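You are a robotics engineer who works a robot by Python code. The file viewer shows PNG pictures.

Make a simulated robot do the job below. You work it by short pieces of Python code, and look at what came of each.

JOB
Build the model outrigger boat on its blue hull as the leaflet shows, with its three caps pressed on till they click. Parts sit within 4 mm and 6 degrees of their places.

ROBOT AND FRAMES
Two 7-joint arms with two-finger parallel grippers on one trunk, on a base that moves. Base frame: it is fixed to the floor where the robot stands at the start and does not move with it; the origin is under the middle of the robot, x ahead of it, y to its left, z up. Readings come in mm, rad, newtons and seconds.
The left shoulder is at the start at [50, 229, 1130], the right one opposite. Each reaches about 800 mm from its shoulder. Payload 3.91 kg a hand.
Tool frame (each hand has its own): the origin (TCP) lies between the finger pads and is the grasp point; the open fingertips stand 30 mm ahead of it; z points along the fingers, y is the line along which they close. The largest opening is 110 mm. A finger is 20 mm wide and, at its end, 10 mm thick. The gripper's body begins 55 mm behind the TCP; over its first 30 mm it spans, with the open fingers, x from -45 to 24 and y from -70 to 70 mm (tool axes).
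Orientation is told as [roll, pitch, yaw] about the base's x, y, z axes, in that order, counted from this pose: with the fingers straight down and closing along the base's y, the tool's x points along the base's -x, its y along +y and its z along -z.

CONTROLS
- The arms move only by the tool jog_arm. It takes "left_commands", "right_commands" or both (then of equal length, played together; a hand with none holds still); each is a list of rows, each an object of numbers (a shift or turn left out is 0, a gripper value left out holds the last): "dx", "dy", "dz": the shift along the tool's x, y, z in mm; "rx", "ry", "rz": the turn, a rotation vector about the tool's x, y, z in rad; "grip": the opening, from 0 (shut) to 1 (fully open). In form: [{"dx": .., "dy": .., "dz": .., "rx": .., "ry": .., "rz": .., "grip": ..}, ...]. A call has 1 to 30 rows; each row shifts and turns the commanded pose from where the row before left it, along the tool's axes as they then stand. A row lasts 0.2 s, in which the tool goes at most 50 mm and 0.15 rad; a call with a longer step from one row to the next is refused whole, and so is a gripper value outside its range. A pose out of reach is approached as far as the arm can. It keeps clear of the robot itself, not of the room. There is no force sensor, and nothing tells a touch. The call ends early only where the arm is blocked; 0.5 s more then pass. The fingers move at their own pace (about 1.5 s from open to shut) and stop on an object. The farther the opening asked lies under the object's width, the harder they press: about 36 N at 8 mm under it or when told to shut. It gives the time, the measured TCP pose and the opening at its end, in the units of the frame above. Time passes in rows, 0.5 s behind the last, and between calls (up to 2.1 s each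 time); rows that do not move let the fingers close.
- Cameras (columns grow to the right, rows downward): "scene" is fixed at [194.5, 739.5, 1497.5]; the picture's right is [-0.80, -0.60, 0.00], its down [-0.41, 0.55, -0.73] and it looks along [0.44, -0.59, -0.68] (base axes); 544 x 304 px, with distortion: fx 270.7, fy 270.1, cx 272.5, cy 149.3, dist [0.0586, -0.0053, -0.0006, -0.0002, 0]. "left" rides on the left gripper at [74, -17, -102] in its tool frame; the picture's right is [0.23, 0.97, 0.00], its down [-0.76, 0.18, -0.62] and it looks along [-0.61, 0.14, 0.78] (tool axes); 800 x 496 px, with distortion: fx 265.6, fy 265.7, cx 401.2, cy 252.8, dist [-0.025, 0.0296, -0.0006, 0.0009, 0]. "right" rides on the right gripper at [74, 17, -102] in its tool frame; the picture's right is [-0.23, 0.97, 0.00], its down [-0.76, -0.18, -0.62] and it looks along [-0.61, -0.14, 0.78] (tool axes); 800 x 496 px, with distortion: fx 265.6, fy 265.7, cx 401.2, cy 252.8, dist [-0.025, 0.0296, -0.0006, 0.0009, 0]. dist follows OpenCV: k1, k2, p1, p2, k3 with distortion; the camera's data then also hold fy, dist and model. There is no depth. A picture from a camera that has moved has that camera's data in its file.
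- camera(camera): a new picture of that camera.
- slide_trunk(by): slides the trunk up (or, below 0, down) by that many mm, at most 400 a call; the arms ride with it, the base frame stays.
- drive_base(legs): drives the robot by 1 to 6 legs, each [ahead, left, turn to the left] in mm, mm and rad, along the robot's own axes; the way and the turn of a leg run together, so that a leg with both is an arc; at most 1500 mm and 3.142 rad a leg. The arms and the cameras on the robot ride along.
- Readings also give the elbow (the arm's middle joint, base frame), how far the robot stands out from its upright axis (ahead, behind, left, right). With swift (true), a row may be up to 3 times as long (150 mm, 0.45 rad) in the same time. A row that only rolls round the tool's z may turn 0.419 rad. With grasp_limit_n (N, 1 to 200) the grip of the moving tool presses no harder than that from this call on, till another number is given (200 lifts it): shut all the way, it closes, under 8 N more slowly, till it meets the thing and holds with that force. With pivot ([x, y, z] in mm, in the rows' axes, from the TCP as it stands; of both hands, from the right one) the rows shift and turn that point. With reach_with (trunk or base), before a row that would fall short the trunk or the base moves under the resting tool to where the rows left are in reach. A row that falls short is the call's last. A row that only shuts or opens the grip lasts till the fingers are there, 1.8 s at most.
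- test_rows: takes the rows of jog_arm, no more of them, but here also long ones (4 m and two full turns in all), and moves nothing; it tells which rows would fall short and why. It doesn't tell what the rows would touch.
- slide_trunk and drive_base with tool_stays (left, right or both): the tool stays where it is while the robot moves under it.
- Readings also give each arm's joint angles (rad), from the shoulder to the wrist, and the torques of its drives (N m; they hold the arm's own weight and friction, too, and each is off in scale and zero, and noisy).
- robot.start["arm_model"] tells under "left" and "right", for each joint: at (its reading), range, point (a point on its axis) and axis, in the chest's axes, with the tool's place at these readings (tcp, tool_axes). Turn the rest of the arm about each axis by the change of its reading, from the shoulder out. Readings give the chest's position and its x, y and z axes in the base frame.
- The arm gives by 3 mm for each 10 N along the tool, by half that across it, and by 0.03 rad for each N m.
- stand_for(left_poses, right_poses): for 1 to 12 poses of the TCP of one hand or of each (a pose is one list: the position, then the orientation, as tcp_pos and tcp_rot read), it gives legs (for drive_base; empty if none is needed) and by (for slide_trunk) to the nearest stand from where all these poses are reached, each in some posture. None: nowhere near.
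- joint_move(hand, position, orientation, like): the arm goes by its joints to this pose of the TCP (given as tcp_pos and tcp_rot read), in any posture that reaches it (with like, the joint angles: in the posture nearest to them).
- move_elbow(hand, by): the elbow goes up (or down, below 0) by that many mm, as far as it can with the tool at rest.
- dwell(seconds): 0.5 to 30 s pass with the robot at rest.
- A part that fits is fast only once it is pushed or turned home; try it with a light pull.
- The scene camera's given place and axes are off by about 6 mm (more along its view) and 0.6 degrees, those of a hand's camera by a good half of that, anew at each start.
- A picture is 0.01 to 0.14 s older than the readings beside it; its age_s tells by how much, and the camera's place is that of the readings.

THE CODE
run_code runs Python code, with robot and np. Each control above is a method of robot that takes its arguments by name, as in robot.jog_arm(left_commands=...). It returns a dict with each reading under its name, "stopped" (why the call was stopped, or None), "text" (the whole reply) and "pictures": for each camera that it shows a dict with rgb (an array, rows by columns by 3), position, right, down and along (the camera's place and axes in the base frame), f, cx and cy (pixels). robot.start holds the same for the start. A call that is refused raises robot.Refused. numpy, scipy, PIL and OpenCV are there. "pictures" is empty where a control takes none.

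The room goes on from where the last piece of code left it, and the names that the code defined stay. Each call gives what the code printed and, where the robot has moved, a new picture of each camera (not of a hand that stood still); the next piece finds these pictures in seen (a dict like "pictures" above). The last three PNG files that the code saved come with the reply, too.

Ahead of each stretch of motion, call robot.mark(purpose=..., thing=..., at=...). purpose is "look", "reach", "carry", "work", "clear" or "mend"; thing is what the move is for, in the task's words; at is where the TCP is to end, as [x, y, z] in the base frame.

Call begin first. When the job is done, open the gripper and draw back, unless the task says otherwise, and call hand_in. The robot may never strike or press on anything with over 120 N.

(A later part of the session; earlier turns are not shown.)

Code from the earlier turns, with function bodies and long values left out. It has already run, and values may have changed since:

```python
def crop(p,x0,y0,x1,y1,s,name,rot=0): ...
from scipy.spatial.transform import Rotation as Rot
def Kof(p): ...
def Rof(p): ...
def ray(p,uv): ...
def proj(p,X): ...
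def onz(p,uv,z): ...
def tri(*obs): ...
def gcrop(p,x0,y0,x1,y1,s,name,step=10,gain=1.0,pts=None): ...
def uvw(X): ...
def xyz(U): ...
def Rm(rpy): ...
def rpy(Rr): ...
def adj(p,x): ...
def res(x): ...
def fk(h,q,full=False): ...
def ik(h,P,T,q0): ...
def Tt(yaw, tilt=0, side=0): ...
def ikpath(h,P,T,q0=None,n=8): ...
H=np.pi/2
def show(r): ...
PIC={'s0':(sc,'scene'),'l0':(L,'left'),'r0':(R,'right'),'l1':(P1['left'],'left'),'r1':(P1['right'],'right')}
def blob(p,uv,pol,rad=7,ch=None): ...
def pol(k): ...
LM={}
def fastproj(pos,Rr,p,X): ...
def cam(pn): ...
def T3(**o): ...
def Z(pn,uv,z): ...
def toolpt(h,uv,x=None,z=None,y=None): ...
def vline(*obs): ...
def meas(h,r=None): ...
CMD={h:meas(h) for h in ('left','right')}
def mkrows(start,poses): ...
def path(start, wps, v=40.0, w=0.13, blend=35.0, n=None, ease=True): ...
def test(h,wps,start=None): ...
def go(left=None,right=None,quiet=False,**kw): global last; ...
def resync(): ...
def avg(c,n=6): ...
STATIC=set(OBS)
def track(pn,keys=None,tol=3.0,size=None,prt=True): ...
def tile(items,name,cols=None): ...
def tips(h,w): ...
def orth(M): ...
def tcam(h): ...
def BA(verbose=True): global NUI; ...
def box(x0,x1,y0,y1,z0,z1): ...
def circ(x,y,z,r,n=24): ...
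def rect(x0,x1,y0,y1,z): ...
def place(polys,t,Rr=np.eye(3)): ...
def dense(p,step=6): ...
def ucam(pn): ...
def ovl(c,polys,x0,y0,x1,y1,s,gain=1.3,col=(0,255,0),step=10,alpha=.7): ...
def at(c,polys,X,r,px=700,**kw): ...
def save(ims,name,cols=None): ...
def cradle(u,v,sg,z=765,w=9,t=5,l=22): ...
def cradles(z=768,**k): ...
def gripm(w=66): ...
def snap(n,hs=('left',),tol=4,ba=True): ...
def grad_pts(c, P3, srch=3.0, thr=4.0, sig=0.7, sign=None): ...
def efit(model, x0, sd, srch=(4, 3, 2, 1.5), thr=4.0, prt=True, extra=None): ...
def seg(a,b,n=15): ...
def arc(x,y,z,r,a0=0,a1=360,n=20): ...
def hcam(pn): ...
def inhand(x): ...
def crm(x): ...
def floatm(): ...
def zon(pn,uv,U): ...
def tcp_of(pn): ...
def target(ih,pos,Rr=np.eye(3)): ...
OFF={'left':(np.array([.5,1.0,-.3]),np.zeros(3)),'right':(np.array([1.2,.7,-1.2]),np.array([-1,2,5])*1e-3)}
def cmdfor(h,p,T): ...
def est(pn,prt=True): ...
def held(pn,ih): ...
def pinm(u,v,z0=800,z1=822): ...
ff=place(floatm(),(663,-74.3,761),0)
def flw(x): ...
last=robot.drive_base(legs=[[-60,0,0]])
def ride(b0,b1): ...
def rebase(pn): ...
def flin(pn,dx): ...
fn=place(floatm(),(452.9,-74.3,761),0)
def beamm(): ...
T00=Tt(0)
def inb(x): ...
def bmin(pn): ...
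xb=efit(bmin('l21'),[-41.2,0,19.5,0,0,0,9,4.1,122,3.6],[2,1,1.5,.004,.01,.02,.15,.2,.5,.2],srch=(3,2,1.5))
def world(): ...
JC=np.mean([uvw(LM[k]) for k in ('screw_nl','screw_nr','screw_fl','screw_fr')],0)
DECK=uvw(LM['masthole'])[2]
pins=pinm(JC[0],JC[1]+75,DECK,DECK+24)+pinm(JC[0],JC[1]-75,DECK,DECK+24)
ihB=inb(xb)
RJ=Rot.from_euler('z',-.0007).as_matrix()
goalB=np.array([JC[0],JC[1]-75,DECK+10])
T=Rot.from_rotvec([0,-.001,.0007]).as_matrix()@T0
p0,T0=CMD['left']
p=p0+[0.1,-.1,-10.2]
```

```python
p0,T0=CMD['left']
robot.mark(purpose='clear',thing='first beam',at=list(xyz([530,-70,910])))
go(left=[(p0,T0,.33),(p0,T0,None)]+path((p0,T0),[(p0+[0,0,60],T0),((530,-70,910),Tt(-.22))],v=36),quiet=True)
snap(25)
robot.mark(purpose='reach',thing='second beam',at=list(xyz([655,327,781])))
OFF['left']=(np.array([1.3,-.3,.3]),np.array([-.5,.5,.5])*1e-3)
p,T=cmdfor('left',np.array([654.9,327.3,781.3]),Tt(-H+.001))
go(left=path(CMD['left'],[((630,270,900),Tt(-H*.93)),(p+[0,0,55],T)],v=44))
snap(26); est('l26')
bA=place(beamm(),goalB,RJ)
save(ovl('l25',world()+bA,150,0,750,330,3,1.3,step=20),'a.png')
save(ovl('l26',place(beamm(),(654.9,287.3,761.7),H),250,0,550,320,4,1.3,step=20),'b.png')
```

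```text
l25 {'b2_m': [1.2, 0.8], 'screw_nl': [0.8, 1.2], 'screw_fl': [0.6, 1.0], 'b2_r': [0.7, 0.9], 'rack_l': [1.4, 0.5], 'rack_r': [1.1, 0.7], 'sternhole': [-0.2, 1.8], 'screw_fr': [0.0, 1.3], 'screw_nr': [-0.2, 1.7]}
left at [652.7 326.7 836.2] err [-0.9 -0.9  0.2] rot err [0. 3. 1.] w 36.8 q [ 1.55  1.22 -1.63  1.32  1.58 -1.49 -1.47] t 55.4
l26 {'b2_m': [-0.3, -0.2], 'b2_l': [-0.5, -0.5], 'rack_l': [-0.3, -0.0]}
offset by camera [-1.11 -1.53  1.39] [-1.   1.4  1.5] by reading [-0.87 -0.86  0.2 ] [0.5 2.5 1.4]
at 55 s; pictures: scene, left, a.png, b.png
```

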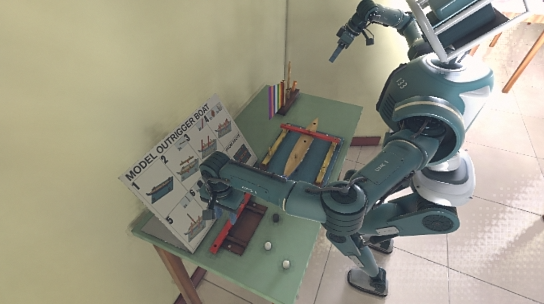

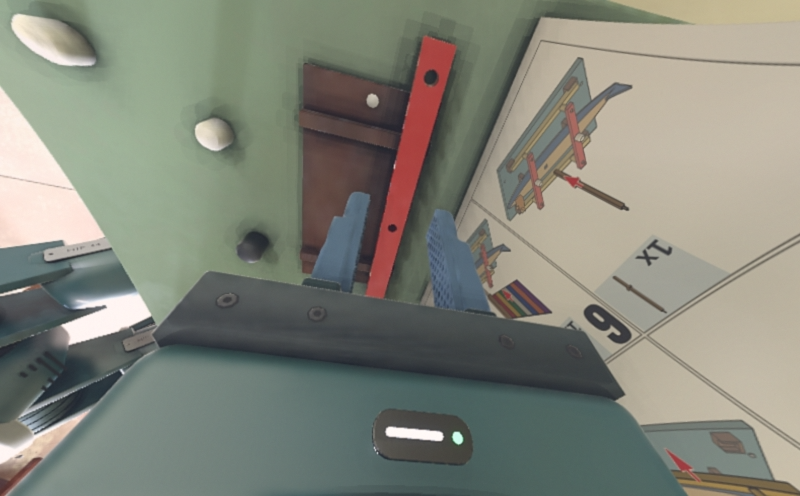

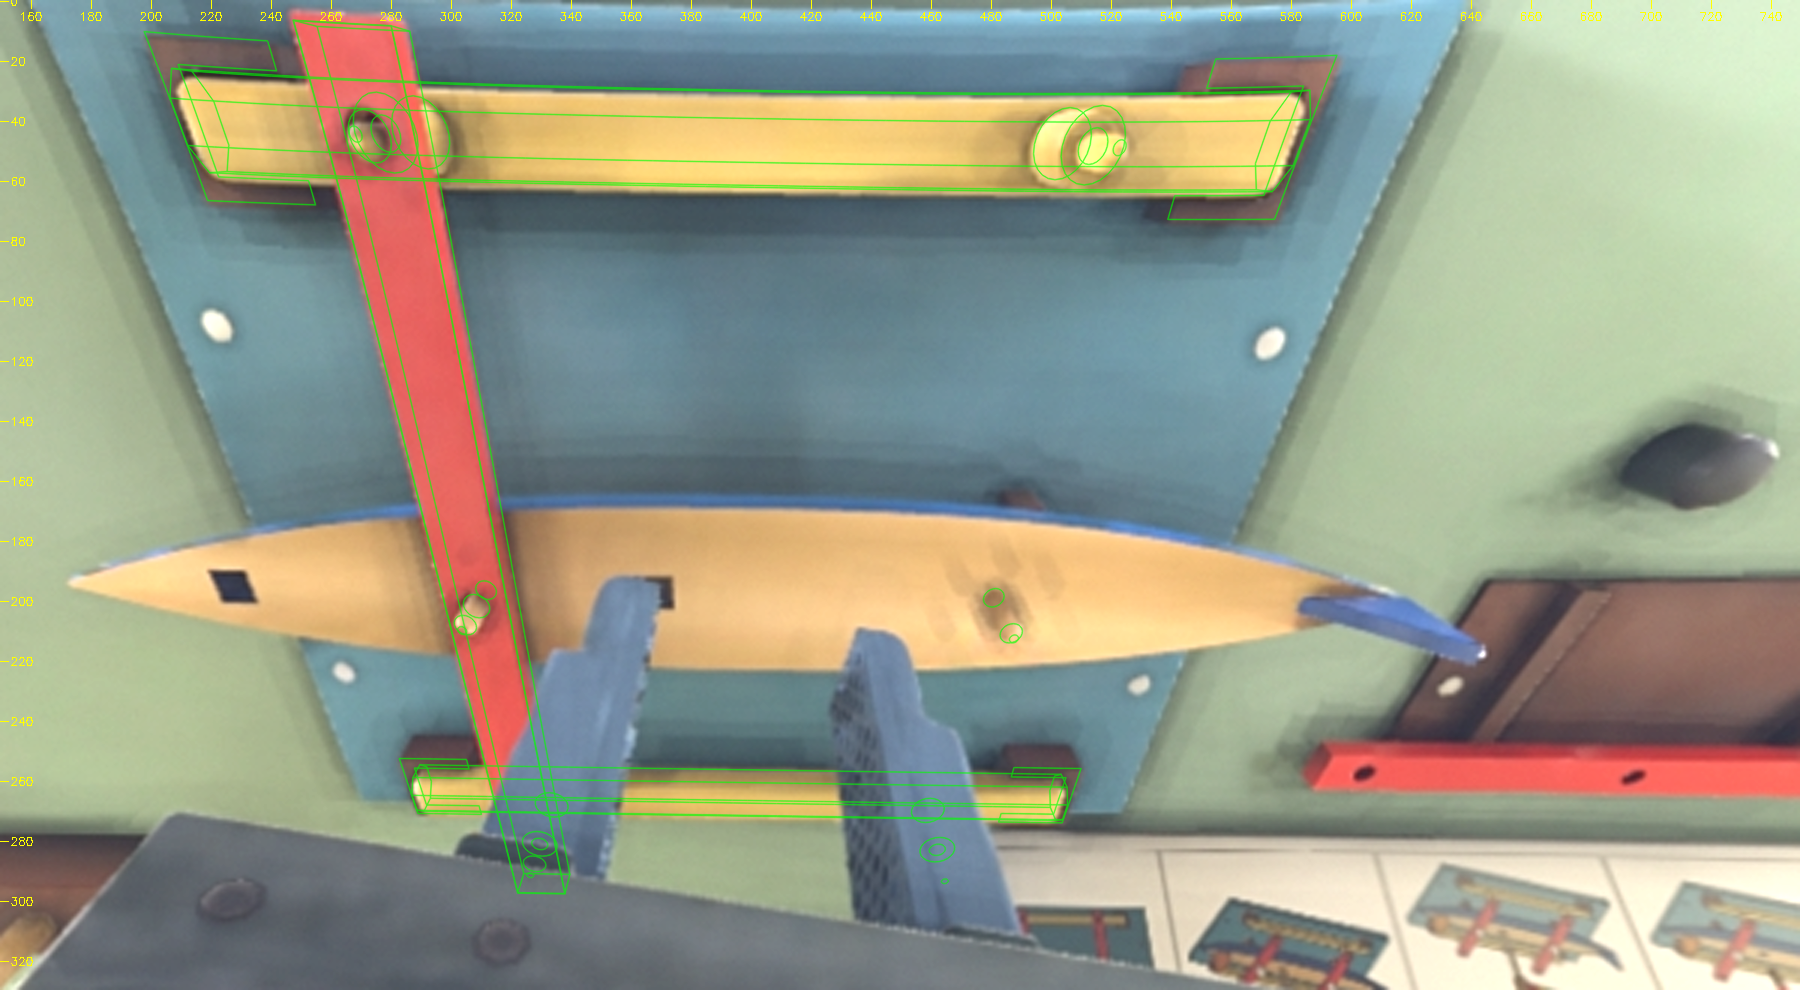

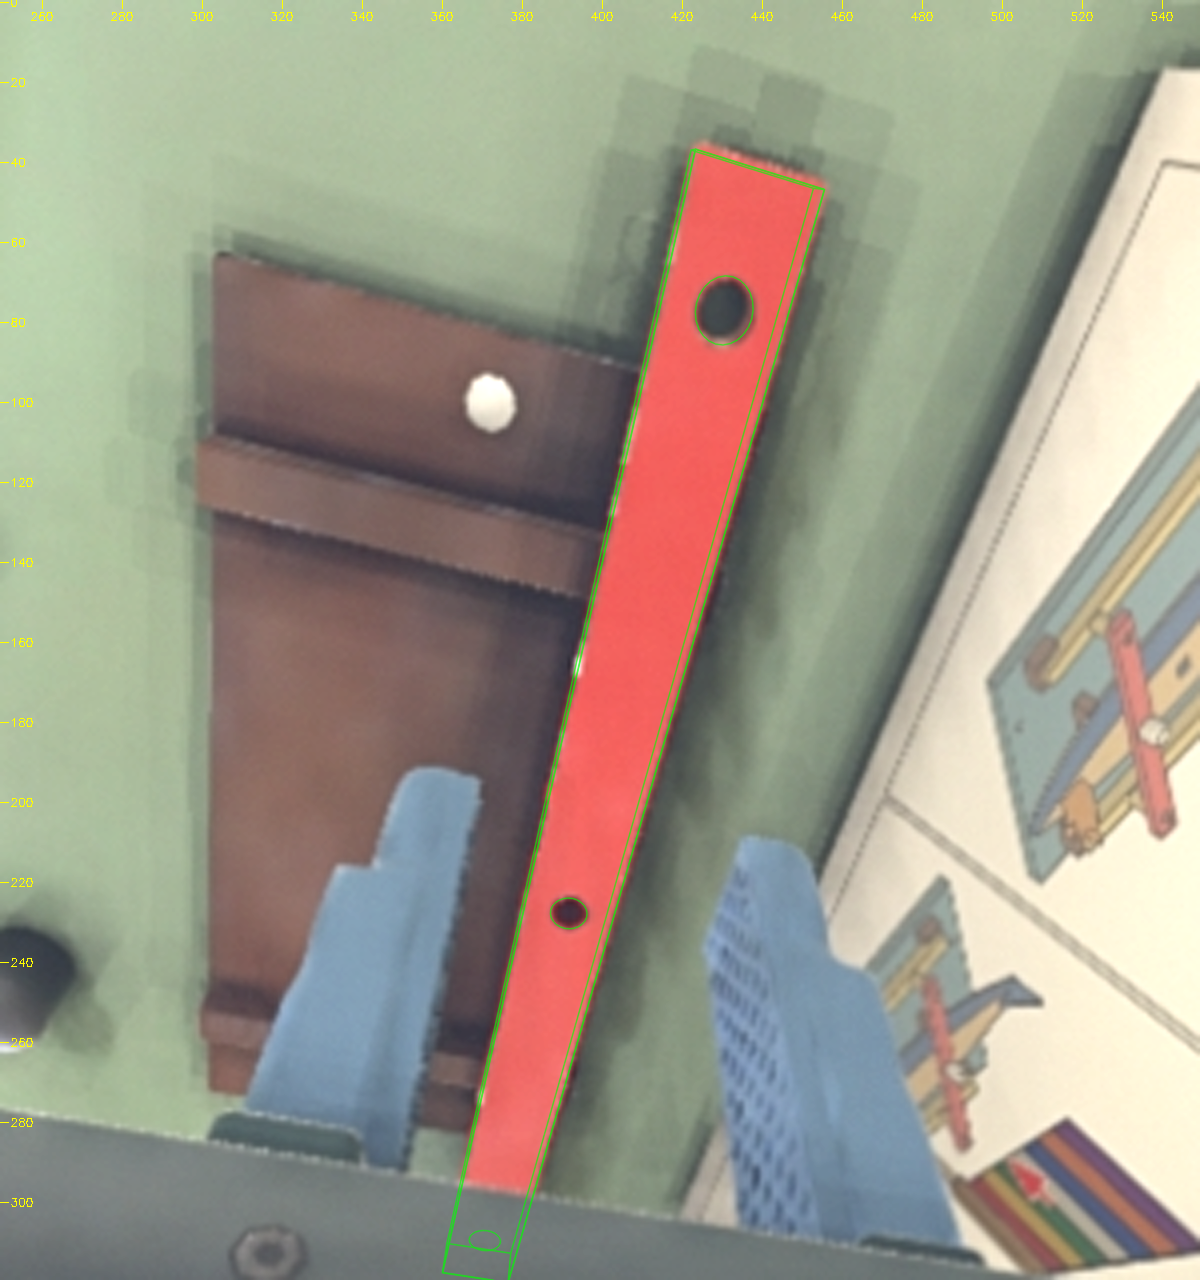

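```python
OFF['left']=(np.array([-.9,-.6,.5]),np.array([-.5,1.5,1.2])*1e-3)
p,T=cmdfor('left',np.array([654.9,327.3,781.3]),Tt(-H+.001))
go(left=path(CMD['left'],[(p,T)],v=24))
go(left=[(p,T,0.)])
for k in ('b2_r','b2_m','b2_l'): STATIC.discard(k)
print(last['left_gripper_width'])
assert 15<last['left_gripper_width']<19
robot.mark(purpose='carry',thing='second beam',at=list(xyz([518,1,830])))
wp=[(p+[-5,0,70],T),((575,245,905),Tt(-H*.8)),((520,35,915),Tt(-.08)),((517,1,890),T00)]
go(left=path(CMD['left'],wp,v=44,blend=45))
snap(27); est('l27')
xb=efit(bmin('l27'),[-40.5,0,19.5,0,0,0,8.94,4.3,122.1,3.68],[2,1,1.5,.004,.01,.02,.05,.05,.1,.05],srch=(4,3,2,1.5))
save(ovl(hcam('l27'),place(beamm(),*inb(xb)),350,0,510,310,5,1.3),'a.png')
save(ovl('l27',world()+bA,50,0,650,330,3,1.3,step=20),'b.png')
```

```text
left at [656.3 327.7 780.7] err [ 0.5 -0.2 -0.1] rot err [0. 4. 2.] w 36.8 q [ 1.43  1.18 -1.65  1.26  1.58 -1.36 -1.49] t 56.6
left at [656.4 327.8 780.6] err [ 0.6 -0.1 -0.2] rot err [0. 4. 2.] w 16.6 q [ 1.43  1.18 -1.65  1.26  1.58 -1.36 -1.49] t 57.3
16.6
left at [515.7   3.  887.9] err [-1.3  2.  -2.1] rot err [-5. -1.  4.] w 16.6 q [ 1.69  0.94 -1.6   2.27  1.67 -1.57  1.34] t 61.0
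l27 {'screw_nl': [-0.7, 2.4], 'rack_l': [-1.9, 0.7], 'rack_r': [-1.2, 1.2], 'sternhole': [2.2, 2.9], 'screw_fr': [1.0, 1.8], 'masthole': [0.6, 2.4]}
offset by camera [-0.    0.22 -0.12] [-3.   0.1  3.4] by reading [-1.31  1.97 -2.1 ] [-5.  -1.   4.1]
fit [-40.383  -0.252  19.747  -0.     -0.003   0.009   8.944   4.33  122.049   3.66 ] 
 sd [0.066 0.105 0.167 0.004 0.005 0.001 0.041 0.032 0.078 0.046]
 res [(4, 14, 0.91), (14, 14, 0.14), (9, 10, 0.32), (8, 8, 0.32), (23, 24, 0.15), (12, 12, 0.16)]
at 61 s; pictures: scene, left, a.png, b.png
```

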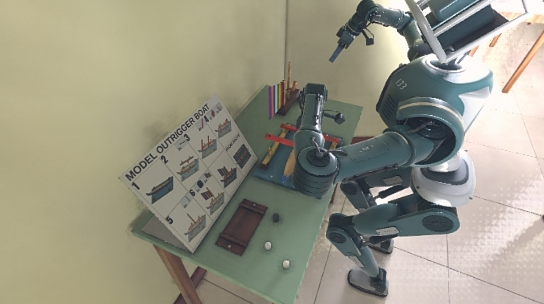

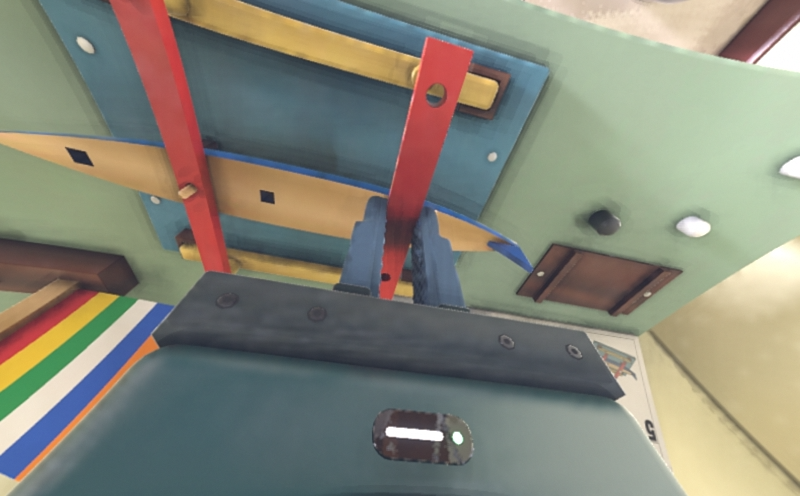

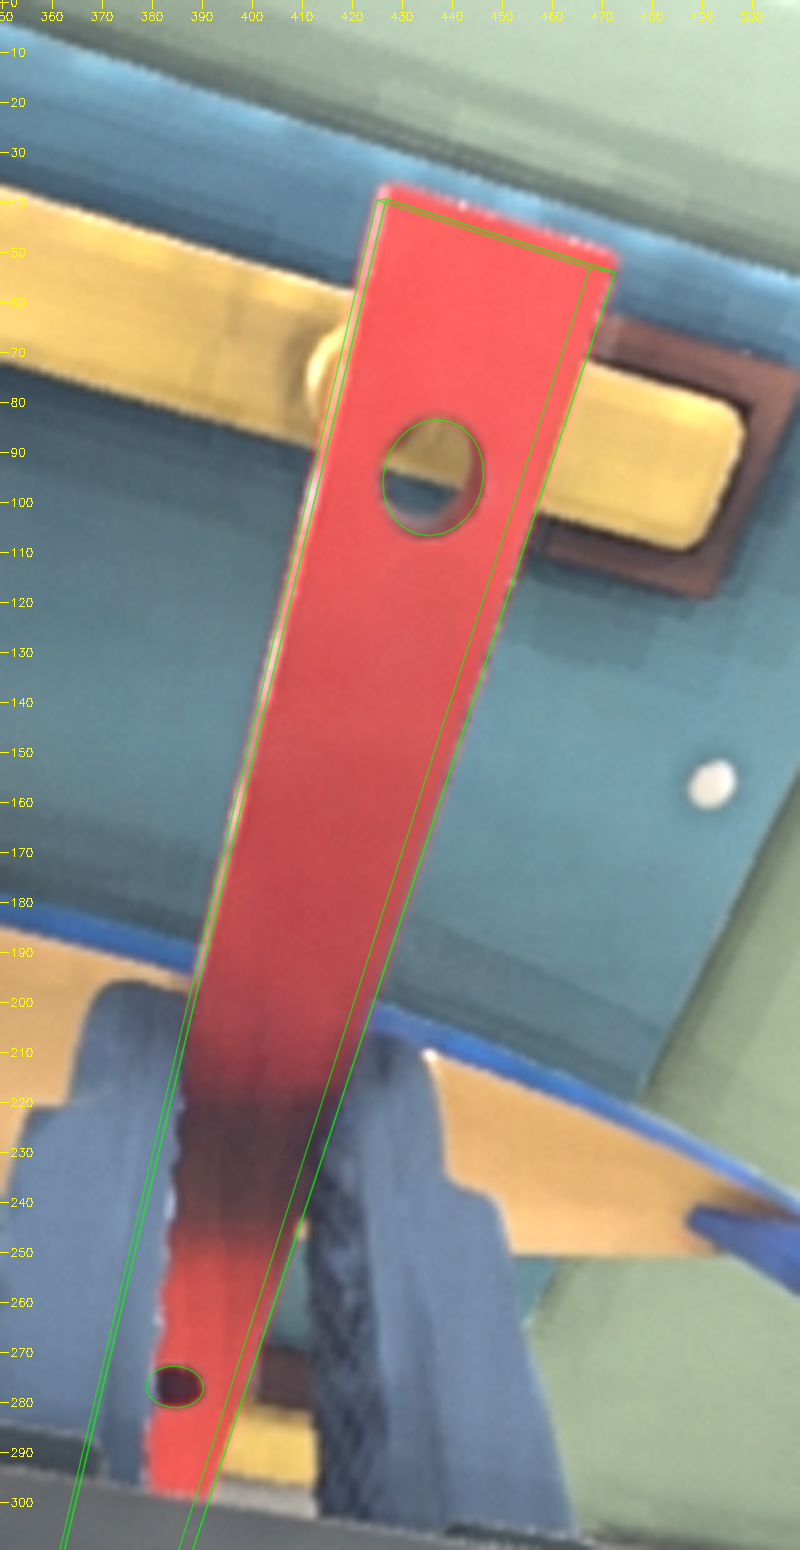

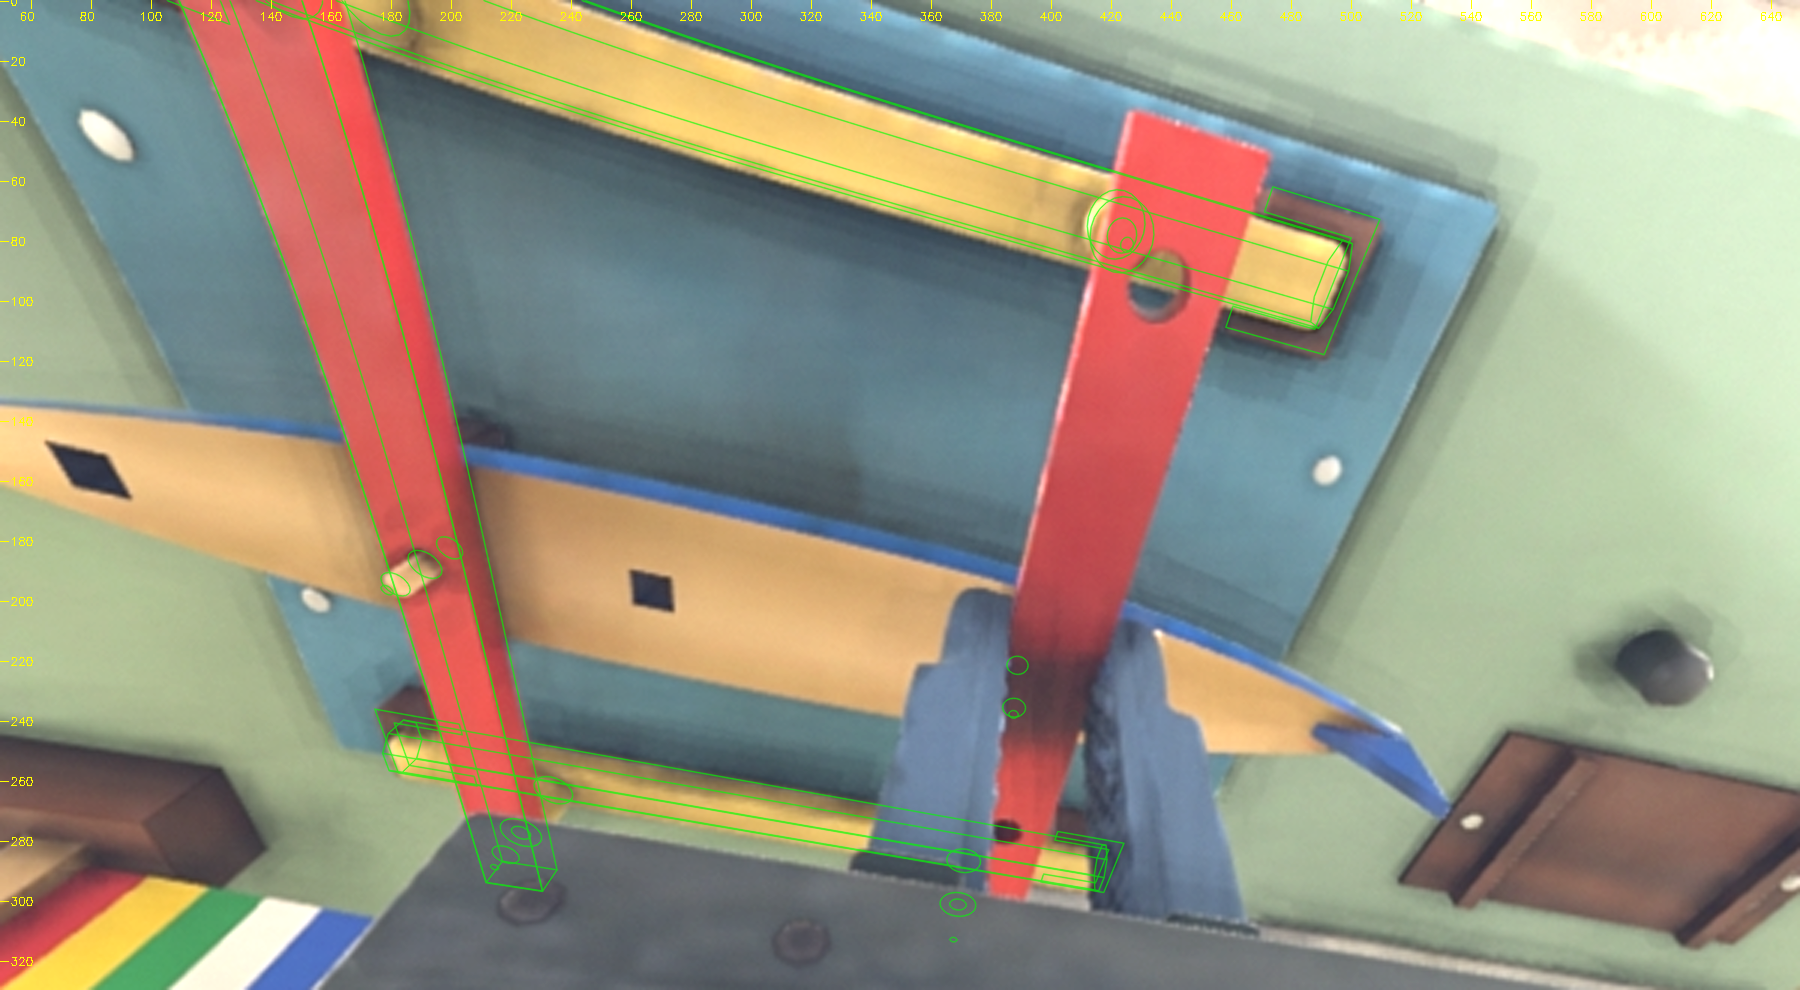

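```python
ihB=inb(xb); goalB2=np.array([JC[0],JC[1]+74.8,DECK+10])
OFF['left']=(np.array([-.2,.5,-.6]),np.array([-3,0,3.4])*1e-3)
p,T=cmdfor('left',*target(ihB,goalB2+[0,0,28],RJ))
go(left=path(CMD['left'],[(p,T)],v=18))
snap(28); est('l28'); t,Rr=held('l28',ihB); print(goalB2)
save([ovl('l28',world(),410,75,460,125,14,1.3),ovl('l28',[],410,75,460,125,14,1.3)],'a.png')
```

```text
left at [517.3   1.1 858.9] err [-0.9  0.8 -0.6] rot err [ 0. -0. -3.] w 16.6 q [ 1.63  0.92 -1.64  2.26  1.58 -1.53  1.34] t 62.0
l28 {'screw_nl': [0.6, 0.3], 'rack_l': [-0.4, -0.0], 'rack_r': [-0.5, 0.1], 'masthole': [1.7, 0.3]}
offset by camera [ 0.34 -0.09  0.01] [ 2.1  2.3 -2.1] by reading [-0.88  0.84 -0.62] [ 0.1 -0.4 -3. ]
held part at [558.79   0.1  839.55] rot [ 5.1  2.3 -6.2]
[558.297   0.81  811.035]
at 62 s; pictures: scene, left, a.png
```

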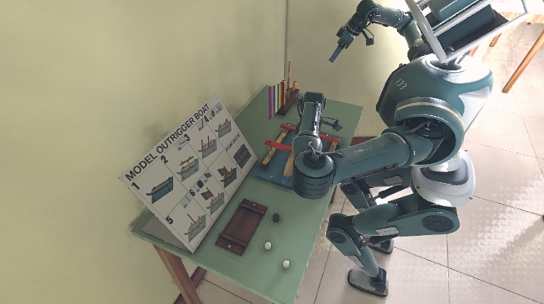

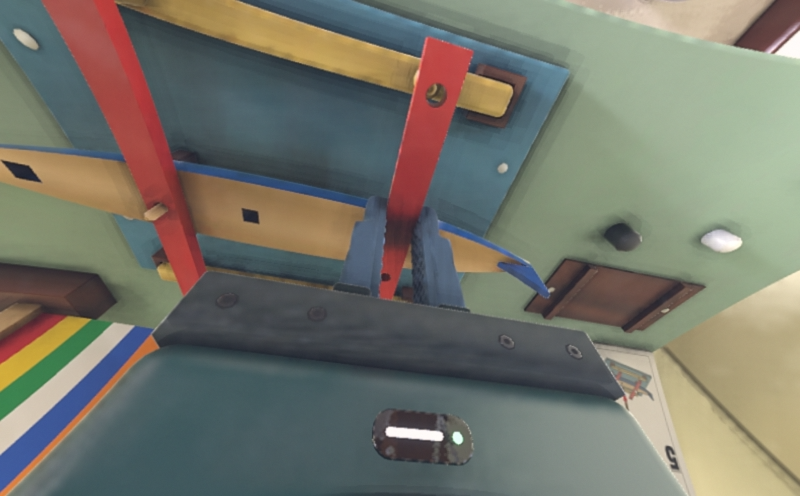

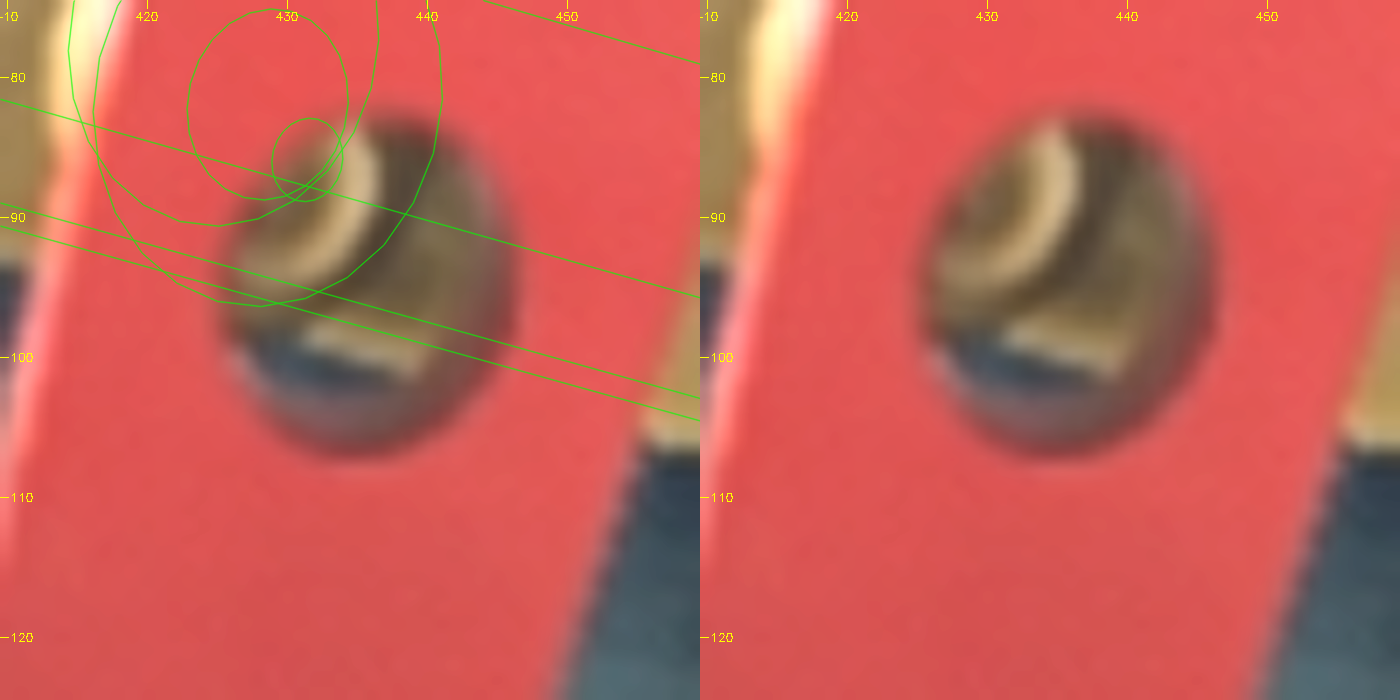

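```python
p0,T0=CMD['left']; T=Rot.from_rotvec([-.002,-.001,.0055]).as_matrix()@T0; p=p0+[-.35,.35,-19]
go(left=path(CMD['left'],[(p+[0,0,17],T)],ease=False)+path((p+[0,0,17],T),[(p,T)],v=6,ease=False))
snap(29); est('l29'); t,Rr=held('l29',ihB)
save([ovl('l29',[],410,75,460,125,14,1.3),ovl('l29',[],360,255,410,305,14,1.3)],'a.png')
xb2=efit(bmin('l29'),xb,[2,1,1.5,.004,.03,.02,.01,.01,.01,.01],srch=(3,2,1.5))
```

```text
left at [517.9   0.7 841.4] err [0.1 0.1 0.9] rot err [3. 3. 3.] w 16.6 q [ 1.59  0.92 -1.67  2.26  1.53 -1.5   1.35] t 63.1
l29 {'screw_nl': [0.3, -0.8], 'rack_l': [0.2, -0.3], 'rack_r': [-0.7, -0.4], 'masthole': [0.2, -1.3]}
offset by camera [ 0.7  -0.64  0.72] [4.  5.  0.9] by reading [0.1  0.13 0.88] [3.1 2.7 2.5]
held part at [558.77   0.24 821.19] rot [5.  4.  2.3]
fit [-40.272  -0.225  19.265  -0.      0.      0.007   8.945   4.328 122.05    3.661] 
 sd [0.037 0.108 0.206 0.004 0.004 0.001 0.01  0.01  0.01  0.01 ]
 res [(3, 14, 1.55), (14, 14, 0.14), (9, 10, 0.24), (8, 8, 0.15), (22, 24, 0.21), (9, 12, 0.41)]
at 63 s; pictures: scene, left, a.png
```

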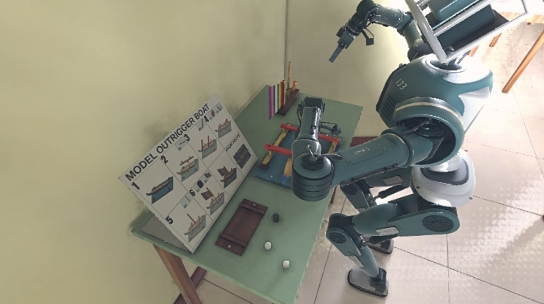

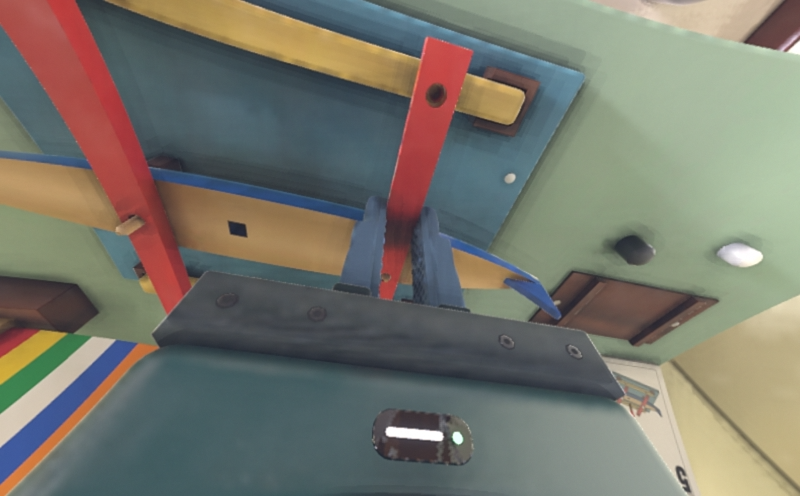

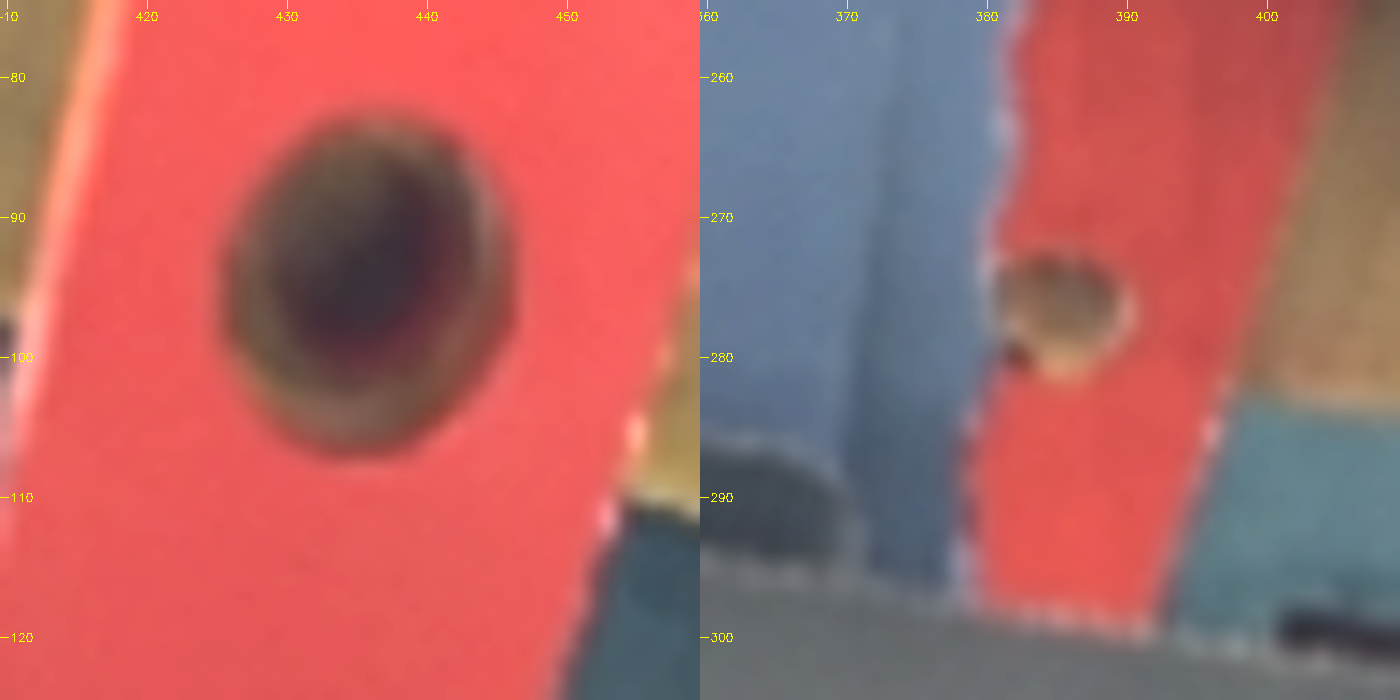

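```python
p0,T0=CMD['left']; p=p0+[0,.1,-10.8]
go(left=path(CMD['left'],[(p,T0)],v=5,ease=False))
snap(30); est('l30'); t,Rr=held('l30',ihB)
def capm(r=8,h=20,ch=2.5): return circ(0,0,0,r)+circ(0,0,h-ch,r)+circ(0,0,h,r-ch)
print('w1',T3(l18=(300,151.5),l20=(268,196.5),l26=(214,133),l27=(693,226.5),l1=(495.7,131)))
print('w2',T3(l18=(192,84),l20=(97,107),l1=(533,87.5),l2=(650,95)))
print('k',T3(l26=(253,246),l27=(604,222),l1=(438,127.5),l21=(714,238)))
save([ovl('l18',[],275,125,325,175,12,1.0),ovl('l20',[],240,170,295,225,11,1.0),ovl('l30',[],720,235,790,290,9,1.0),ovl('l20',[],45,70,150,145,6,1.0),ovl('l30',[],610,230,670,285,10,2.0),ovl('l26',[],225,220,280,275,11,2.0)],'a.png',3)
```

```text
left at [517.7   1.2 829.6] err [-0.1  0.5 -0.1] rot err [ 5. -0.  2.] w 16.6 q [ 1.58  0.92 -1.71  2.26  1.49 -1.47  1.36] t 64.0
l30 {'screw_nl': [-0.8, -0.3], 'rack_l': [0.4, -0.3], 'rack_r': [-1.0, -0.0], 'masthole': [-0.4, -0.3]}
offset by camera [ 0.18 -0.68  0.74] [ 3.1 -0.8  1.4] by reading [-0.1   0.49 -0.12] [ 5.1 -0.3  1.5]
held part at [558.36   0.31 810.65] rot [ 4.1 -1.8  2.8]
w1 (array([520.4, 325.7, 748.2]), [0.3, 0.1, 0.4, 0.2, 0.1])
w2 (array([450.8, 353.5, 748.7]), [0.3, 0.2, 0.3, 0.6])
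k (array([536.3, 230.5, 749.8]), [0.5, 0.3, 0.4, 0.6])
at 64 s; pictures: scene, left, a.png
```

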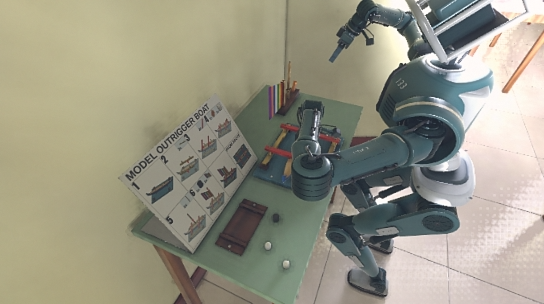

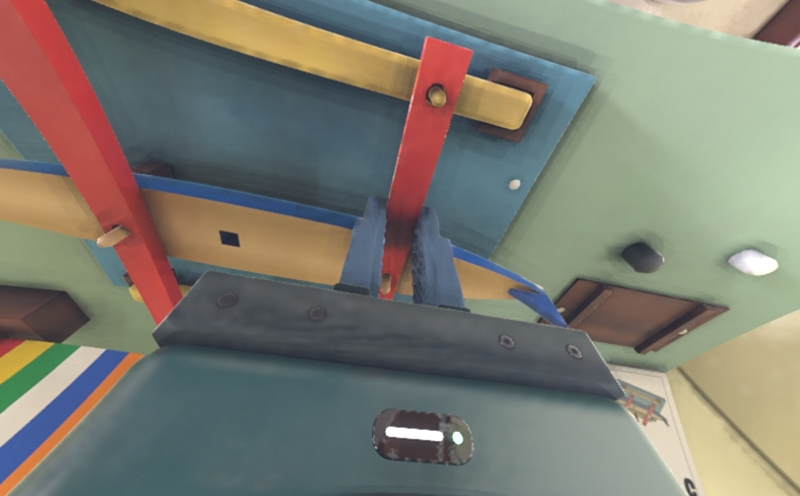

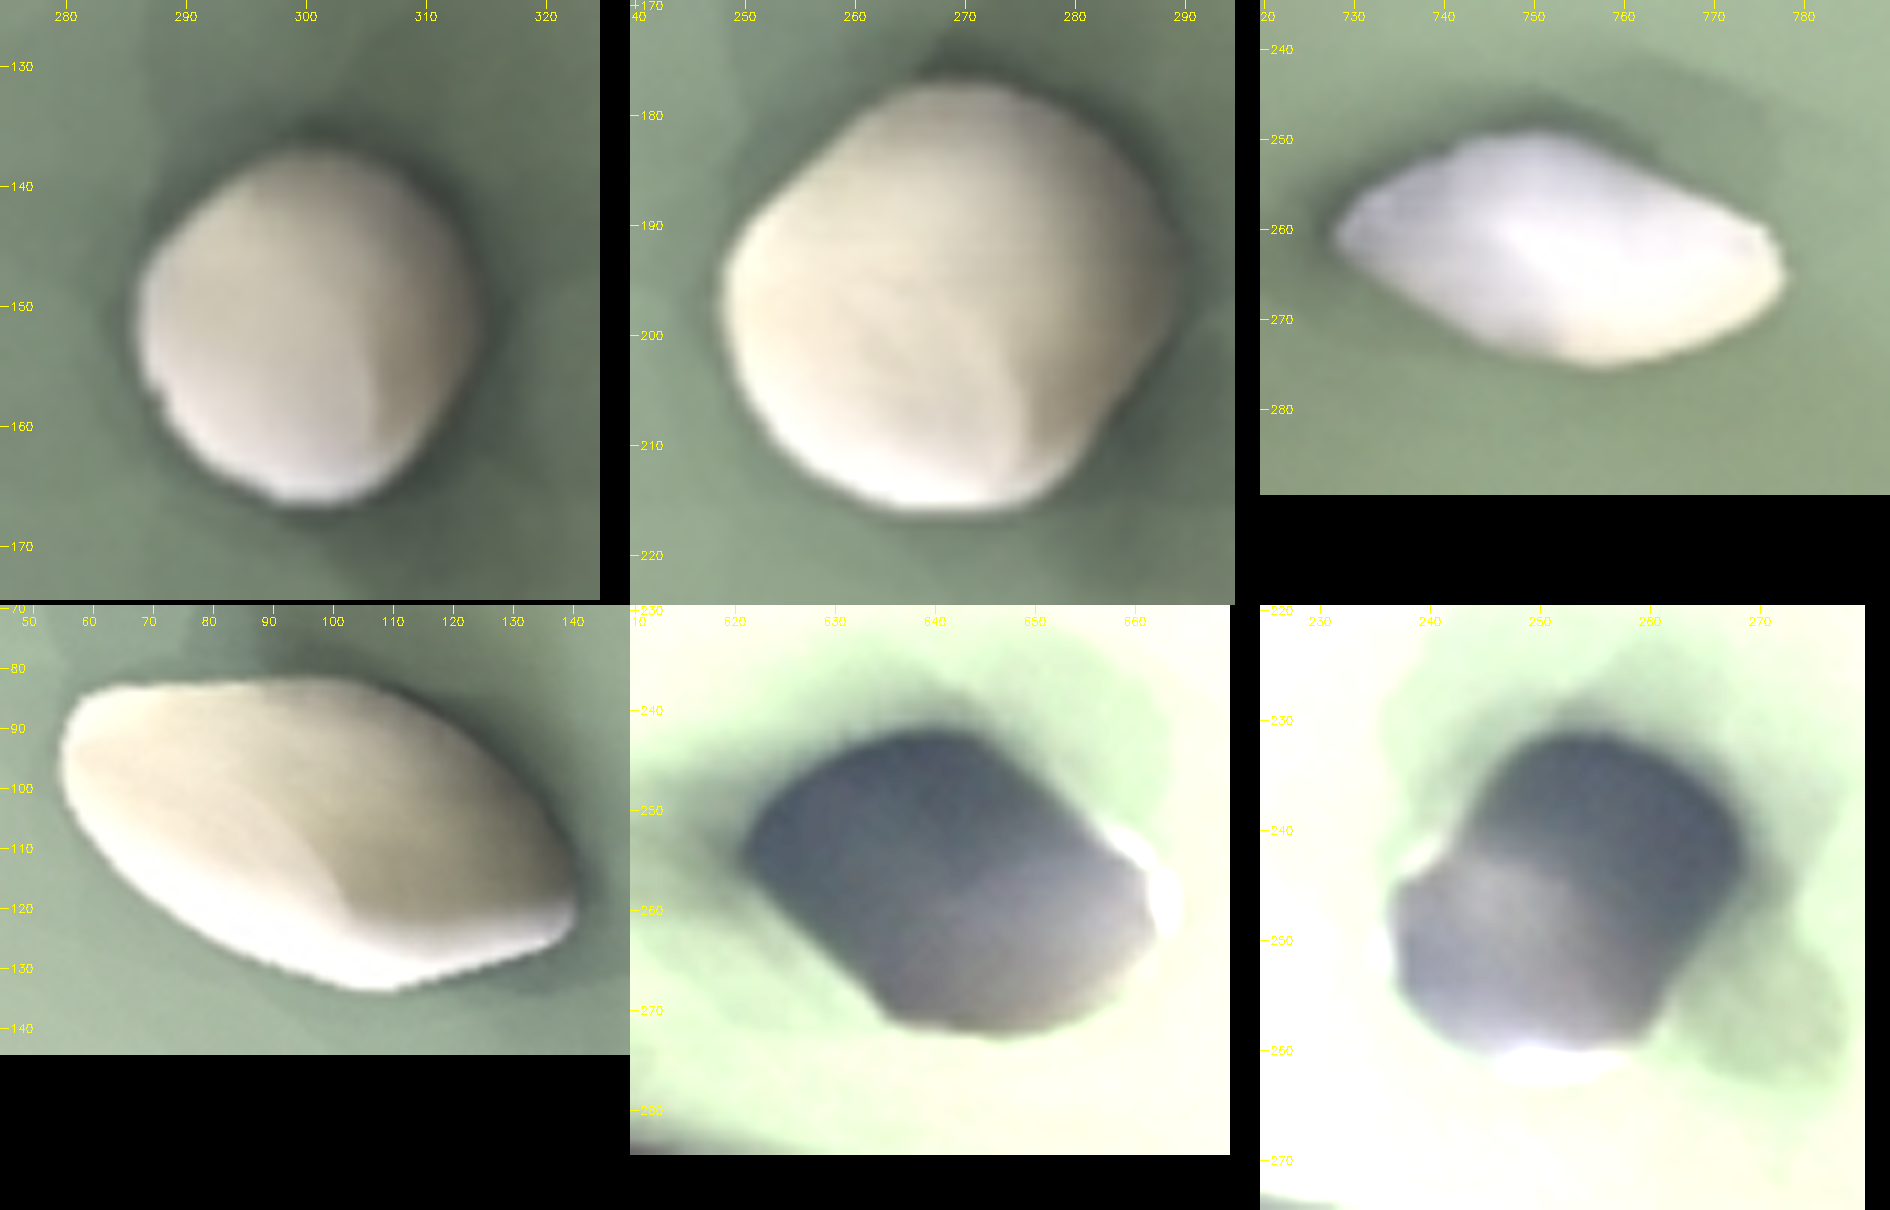

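```python
from scipy.spatial import ConvexHull
def silh(c,P3,n=40,ang=(0,360)):
    # outline of the convex hull of P3 seen from c, as 3D points at a fixed depth
    Rr=Rof(c); Xc=(P3-c['position'])@Rr; q=Xc[:,:2]/Xc[:,2:]; hq=ConvexHull(q); m=q.mean(0)
    a=np.radians(np.linspace(ang[0],ang[1],n,endpoint=False)); d=np.c_[np.cos(a),np.sin(a)]
    nd=d@hq.equations[:,:2].T; off=-(hq.equations[:,:2]@m+hq.equations[:,2])
    t=np.where(nd>1e-9,off/np.maximum(nd,1e-9),1e9).min(1); s=m+d*t[:,None]
    return (np.c_[s,np.ones(n)]*150)@Rr.T+c['position']
def cappts(r,h,ch,ch2): return np.vstack([arc(0,0,0,r,n=49),arc(0,0,h-ch,r,n=49),arc(0,0,h,r-ch2,n=49)])
UC={pn:ucam(pn) for pn in PIC}
def cm(x):
    P=cappts(*x[5:9]); out=[]
    for pn in ('l18','l19','l26','l27','l28','l29','l30'): out.append((UC[pn],silh(UC[pn],P+[x[0],x[1],x[4]])))
    for pn in ('l18','l19','l26'): out.append((UC[pn],silh(UC[pn],P+[x[2],x[3],x[4]])))
    return out
xw=efit(cm,[520.4,325.7,450.8,353.5,739,10,20,3,2.5],[2,2,2,2,3,1,3,2,2],srch=(4,3,2,1.5))
def cmk(x):
    P=cappts(*x[3:7]); return [(UC[pn],silh(UC[pn],P+x[:3])) for pn in ('l21','l22','l25','l26','l27','l28','l29','l30')]
xk=efit(cmk,[536.3,230.5,739,10,23,3,2.5],[2,2,3,1,3,2,2],srch=(4,3,2,1.5))
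cw=place(capm(xw[5],xw[6],xw[7]),(xw[0],xw[1],xw[4]))+place(capm(xw[5],xw[6],xw[7]),(xw[2],xw[3],xw[4]))+place(capm(xk[3],xk[4],xk[5]),xk[:3])
save([ovl('l18',cw,275,125,325,175,12,1.0),ovl('l19',cw,240,170,295,225,11,1.0),ovl('l30',cw,720,235,790,290,9,1.0),ovl('l19',cw,45,70,150,145,6,1.0),ovl('l30',cw,610,230,670,285,10,1.5),ovl('l26',cw,225,220,280,275,11,1.5)],'a.png',3)
```

```text
fit [520.5   325.085 451.536 353.071 741.093   8.969  16.213   3.61    2.317] 
 sd [0.033 0.04  0.06  0.031 0.07  0.022 0.17  0.18  0.154]
 res [(40, 40, 0.13), (40, 40, 0.13), (40, 40, 0.14), (40, 40, 0.33), (40, 40, 0.25), (40, 40, 0.17), (40, 40, 0.35), (38, 40, 0.34), (39, 40, 0.12), (39, 40, 0.24)]
fit [536.745 230.201 739.962  10.402  21.883   4.207   2.537] 
 sd [0.047 0.102 0.106 0.041 0.243 0.276 0.241]
 res [(39, 40, 0.15), (39, 40, 0.23), (40, 40, 0.31), (39, 40, 0.42), (40, 40, 0.24), (40, 40, 0.26), (40, 40, 0.27), (39, 40, 0.27)]
at 64 s; pictures: a.png
```

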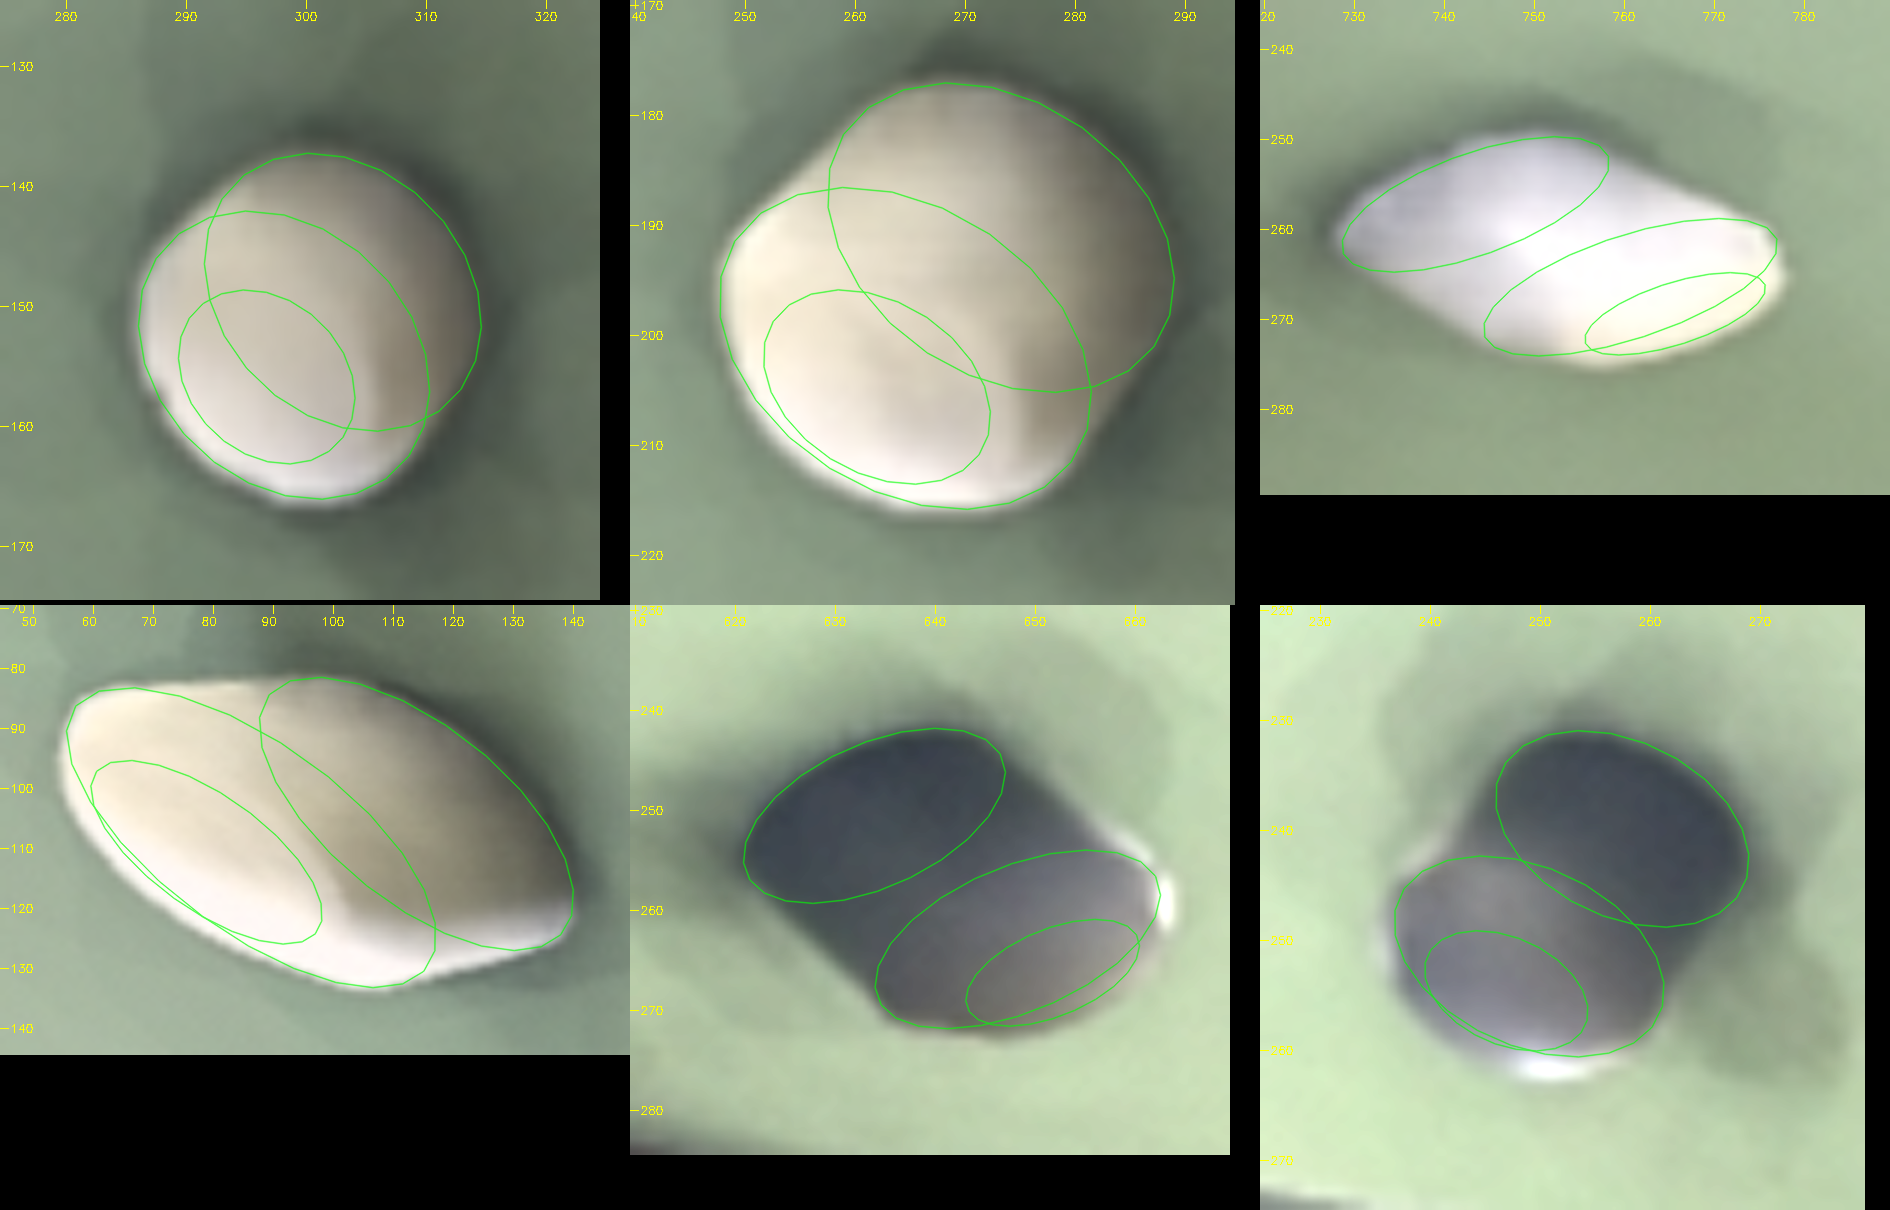

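```python
ZT=740.3
p0,T0=CMD['left']
robot.mark(purpose='clear',thing='second beam',at=list(xyz([518,50,905])))
go(left=[(p0,T0,.33),(p0,T0,None)]+path((p0,T0),[(p0+[0,0,62],T0),((518,50,905),T00)],v=36),quiet=True)
snap(31)
gW=np.array([520.5,325.1,ZT+4+30])
robot.mark(purpose='reach',thing='first white cap',at=list(xyz(gW)))
OFF['left']=(np.array([0,-.2,.3]),np.array([0,1,1])*1e-3)
p,T=cmdfor('left',gW,T00)
go(left=path(CMD['left'],[((520,265,895),T),(p+[0,0,38],T)],v=44))
snap(32); est('l32')
bB=place(beamm(),goalB2,RJ)
def world(): return fn+ff+pins+bA+bB
save(ovl('l31',world(),20,0,620,330,3,1.3,step=20),'a.png')
save(ovl('l32',cw,330,120,480,270,7,1.2),'b.png')
```

```text
l31 {'screw_nl': [0.0, -0.6], 'screw_fl': [0.1, -0.2], 'rack_l': [0.3, -0.1], 'rack_r': [0.1, -0.3], 'screw_fr': [0.7, -0.6], 'masthole': [0.0, -0.7]}
left at [520.8 326.4 812.8] err [0.3 1.1 0.8] rot err [5. 1. 3.] w 36.7 q [ 1.47  1.64 -1.63  1.83  1.53 -1.41  0.2 ] t 68.5
l32 {'screw_fl': [2.8, 0.6], 'rack_l': [1.0, 0.5], 'rack_r': [1.8, 0.7]}
offset by camera [ 1.19 -0.38  1.96] [3.6 2.1 4.8] by reading [0.28 1.12 0.8 ] [5.  1.  3.1]
at 68 s; pictures: scene, left, a.png, b.png
```

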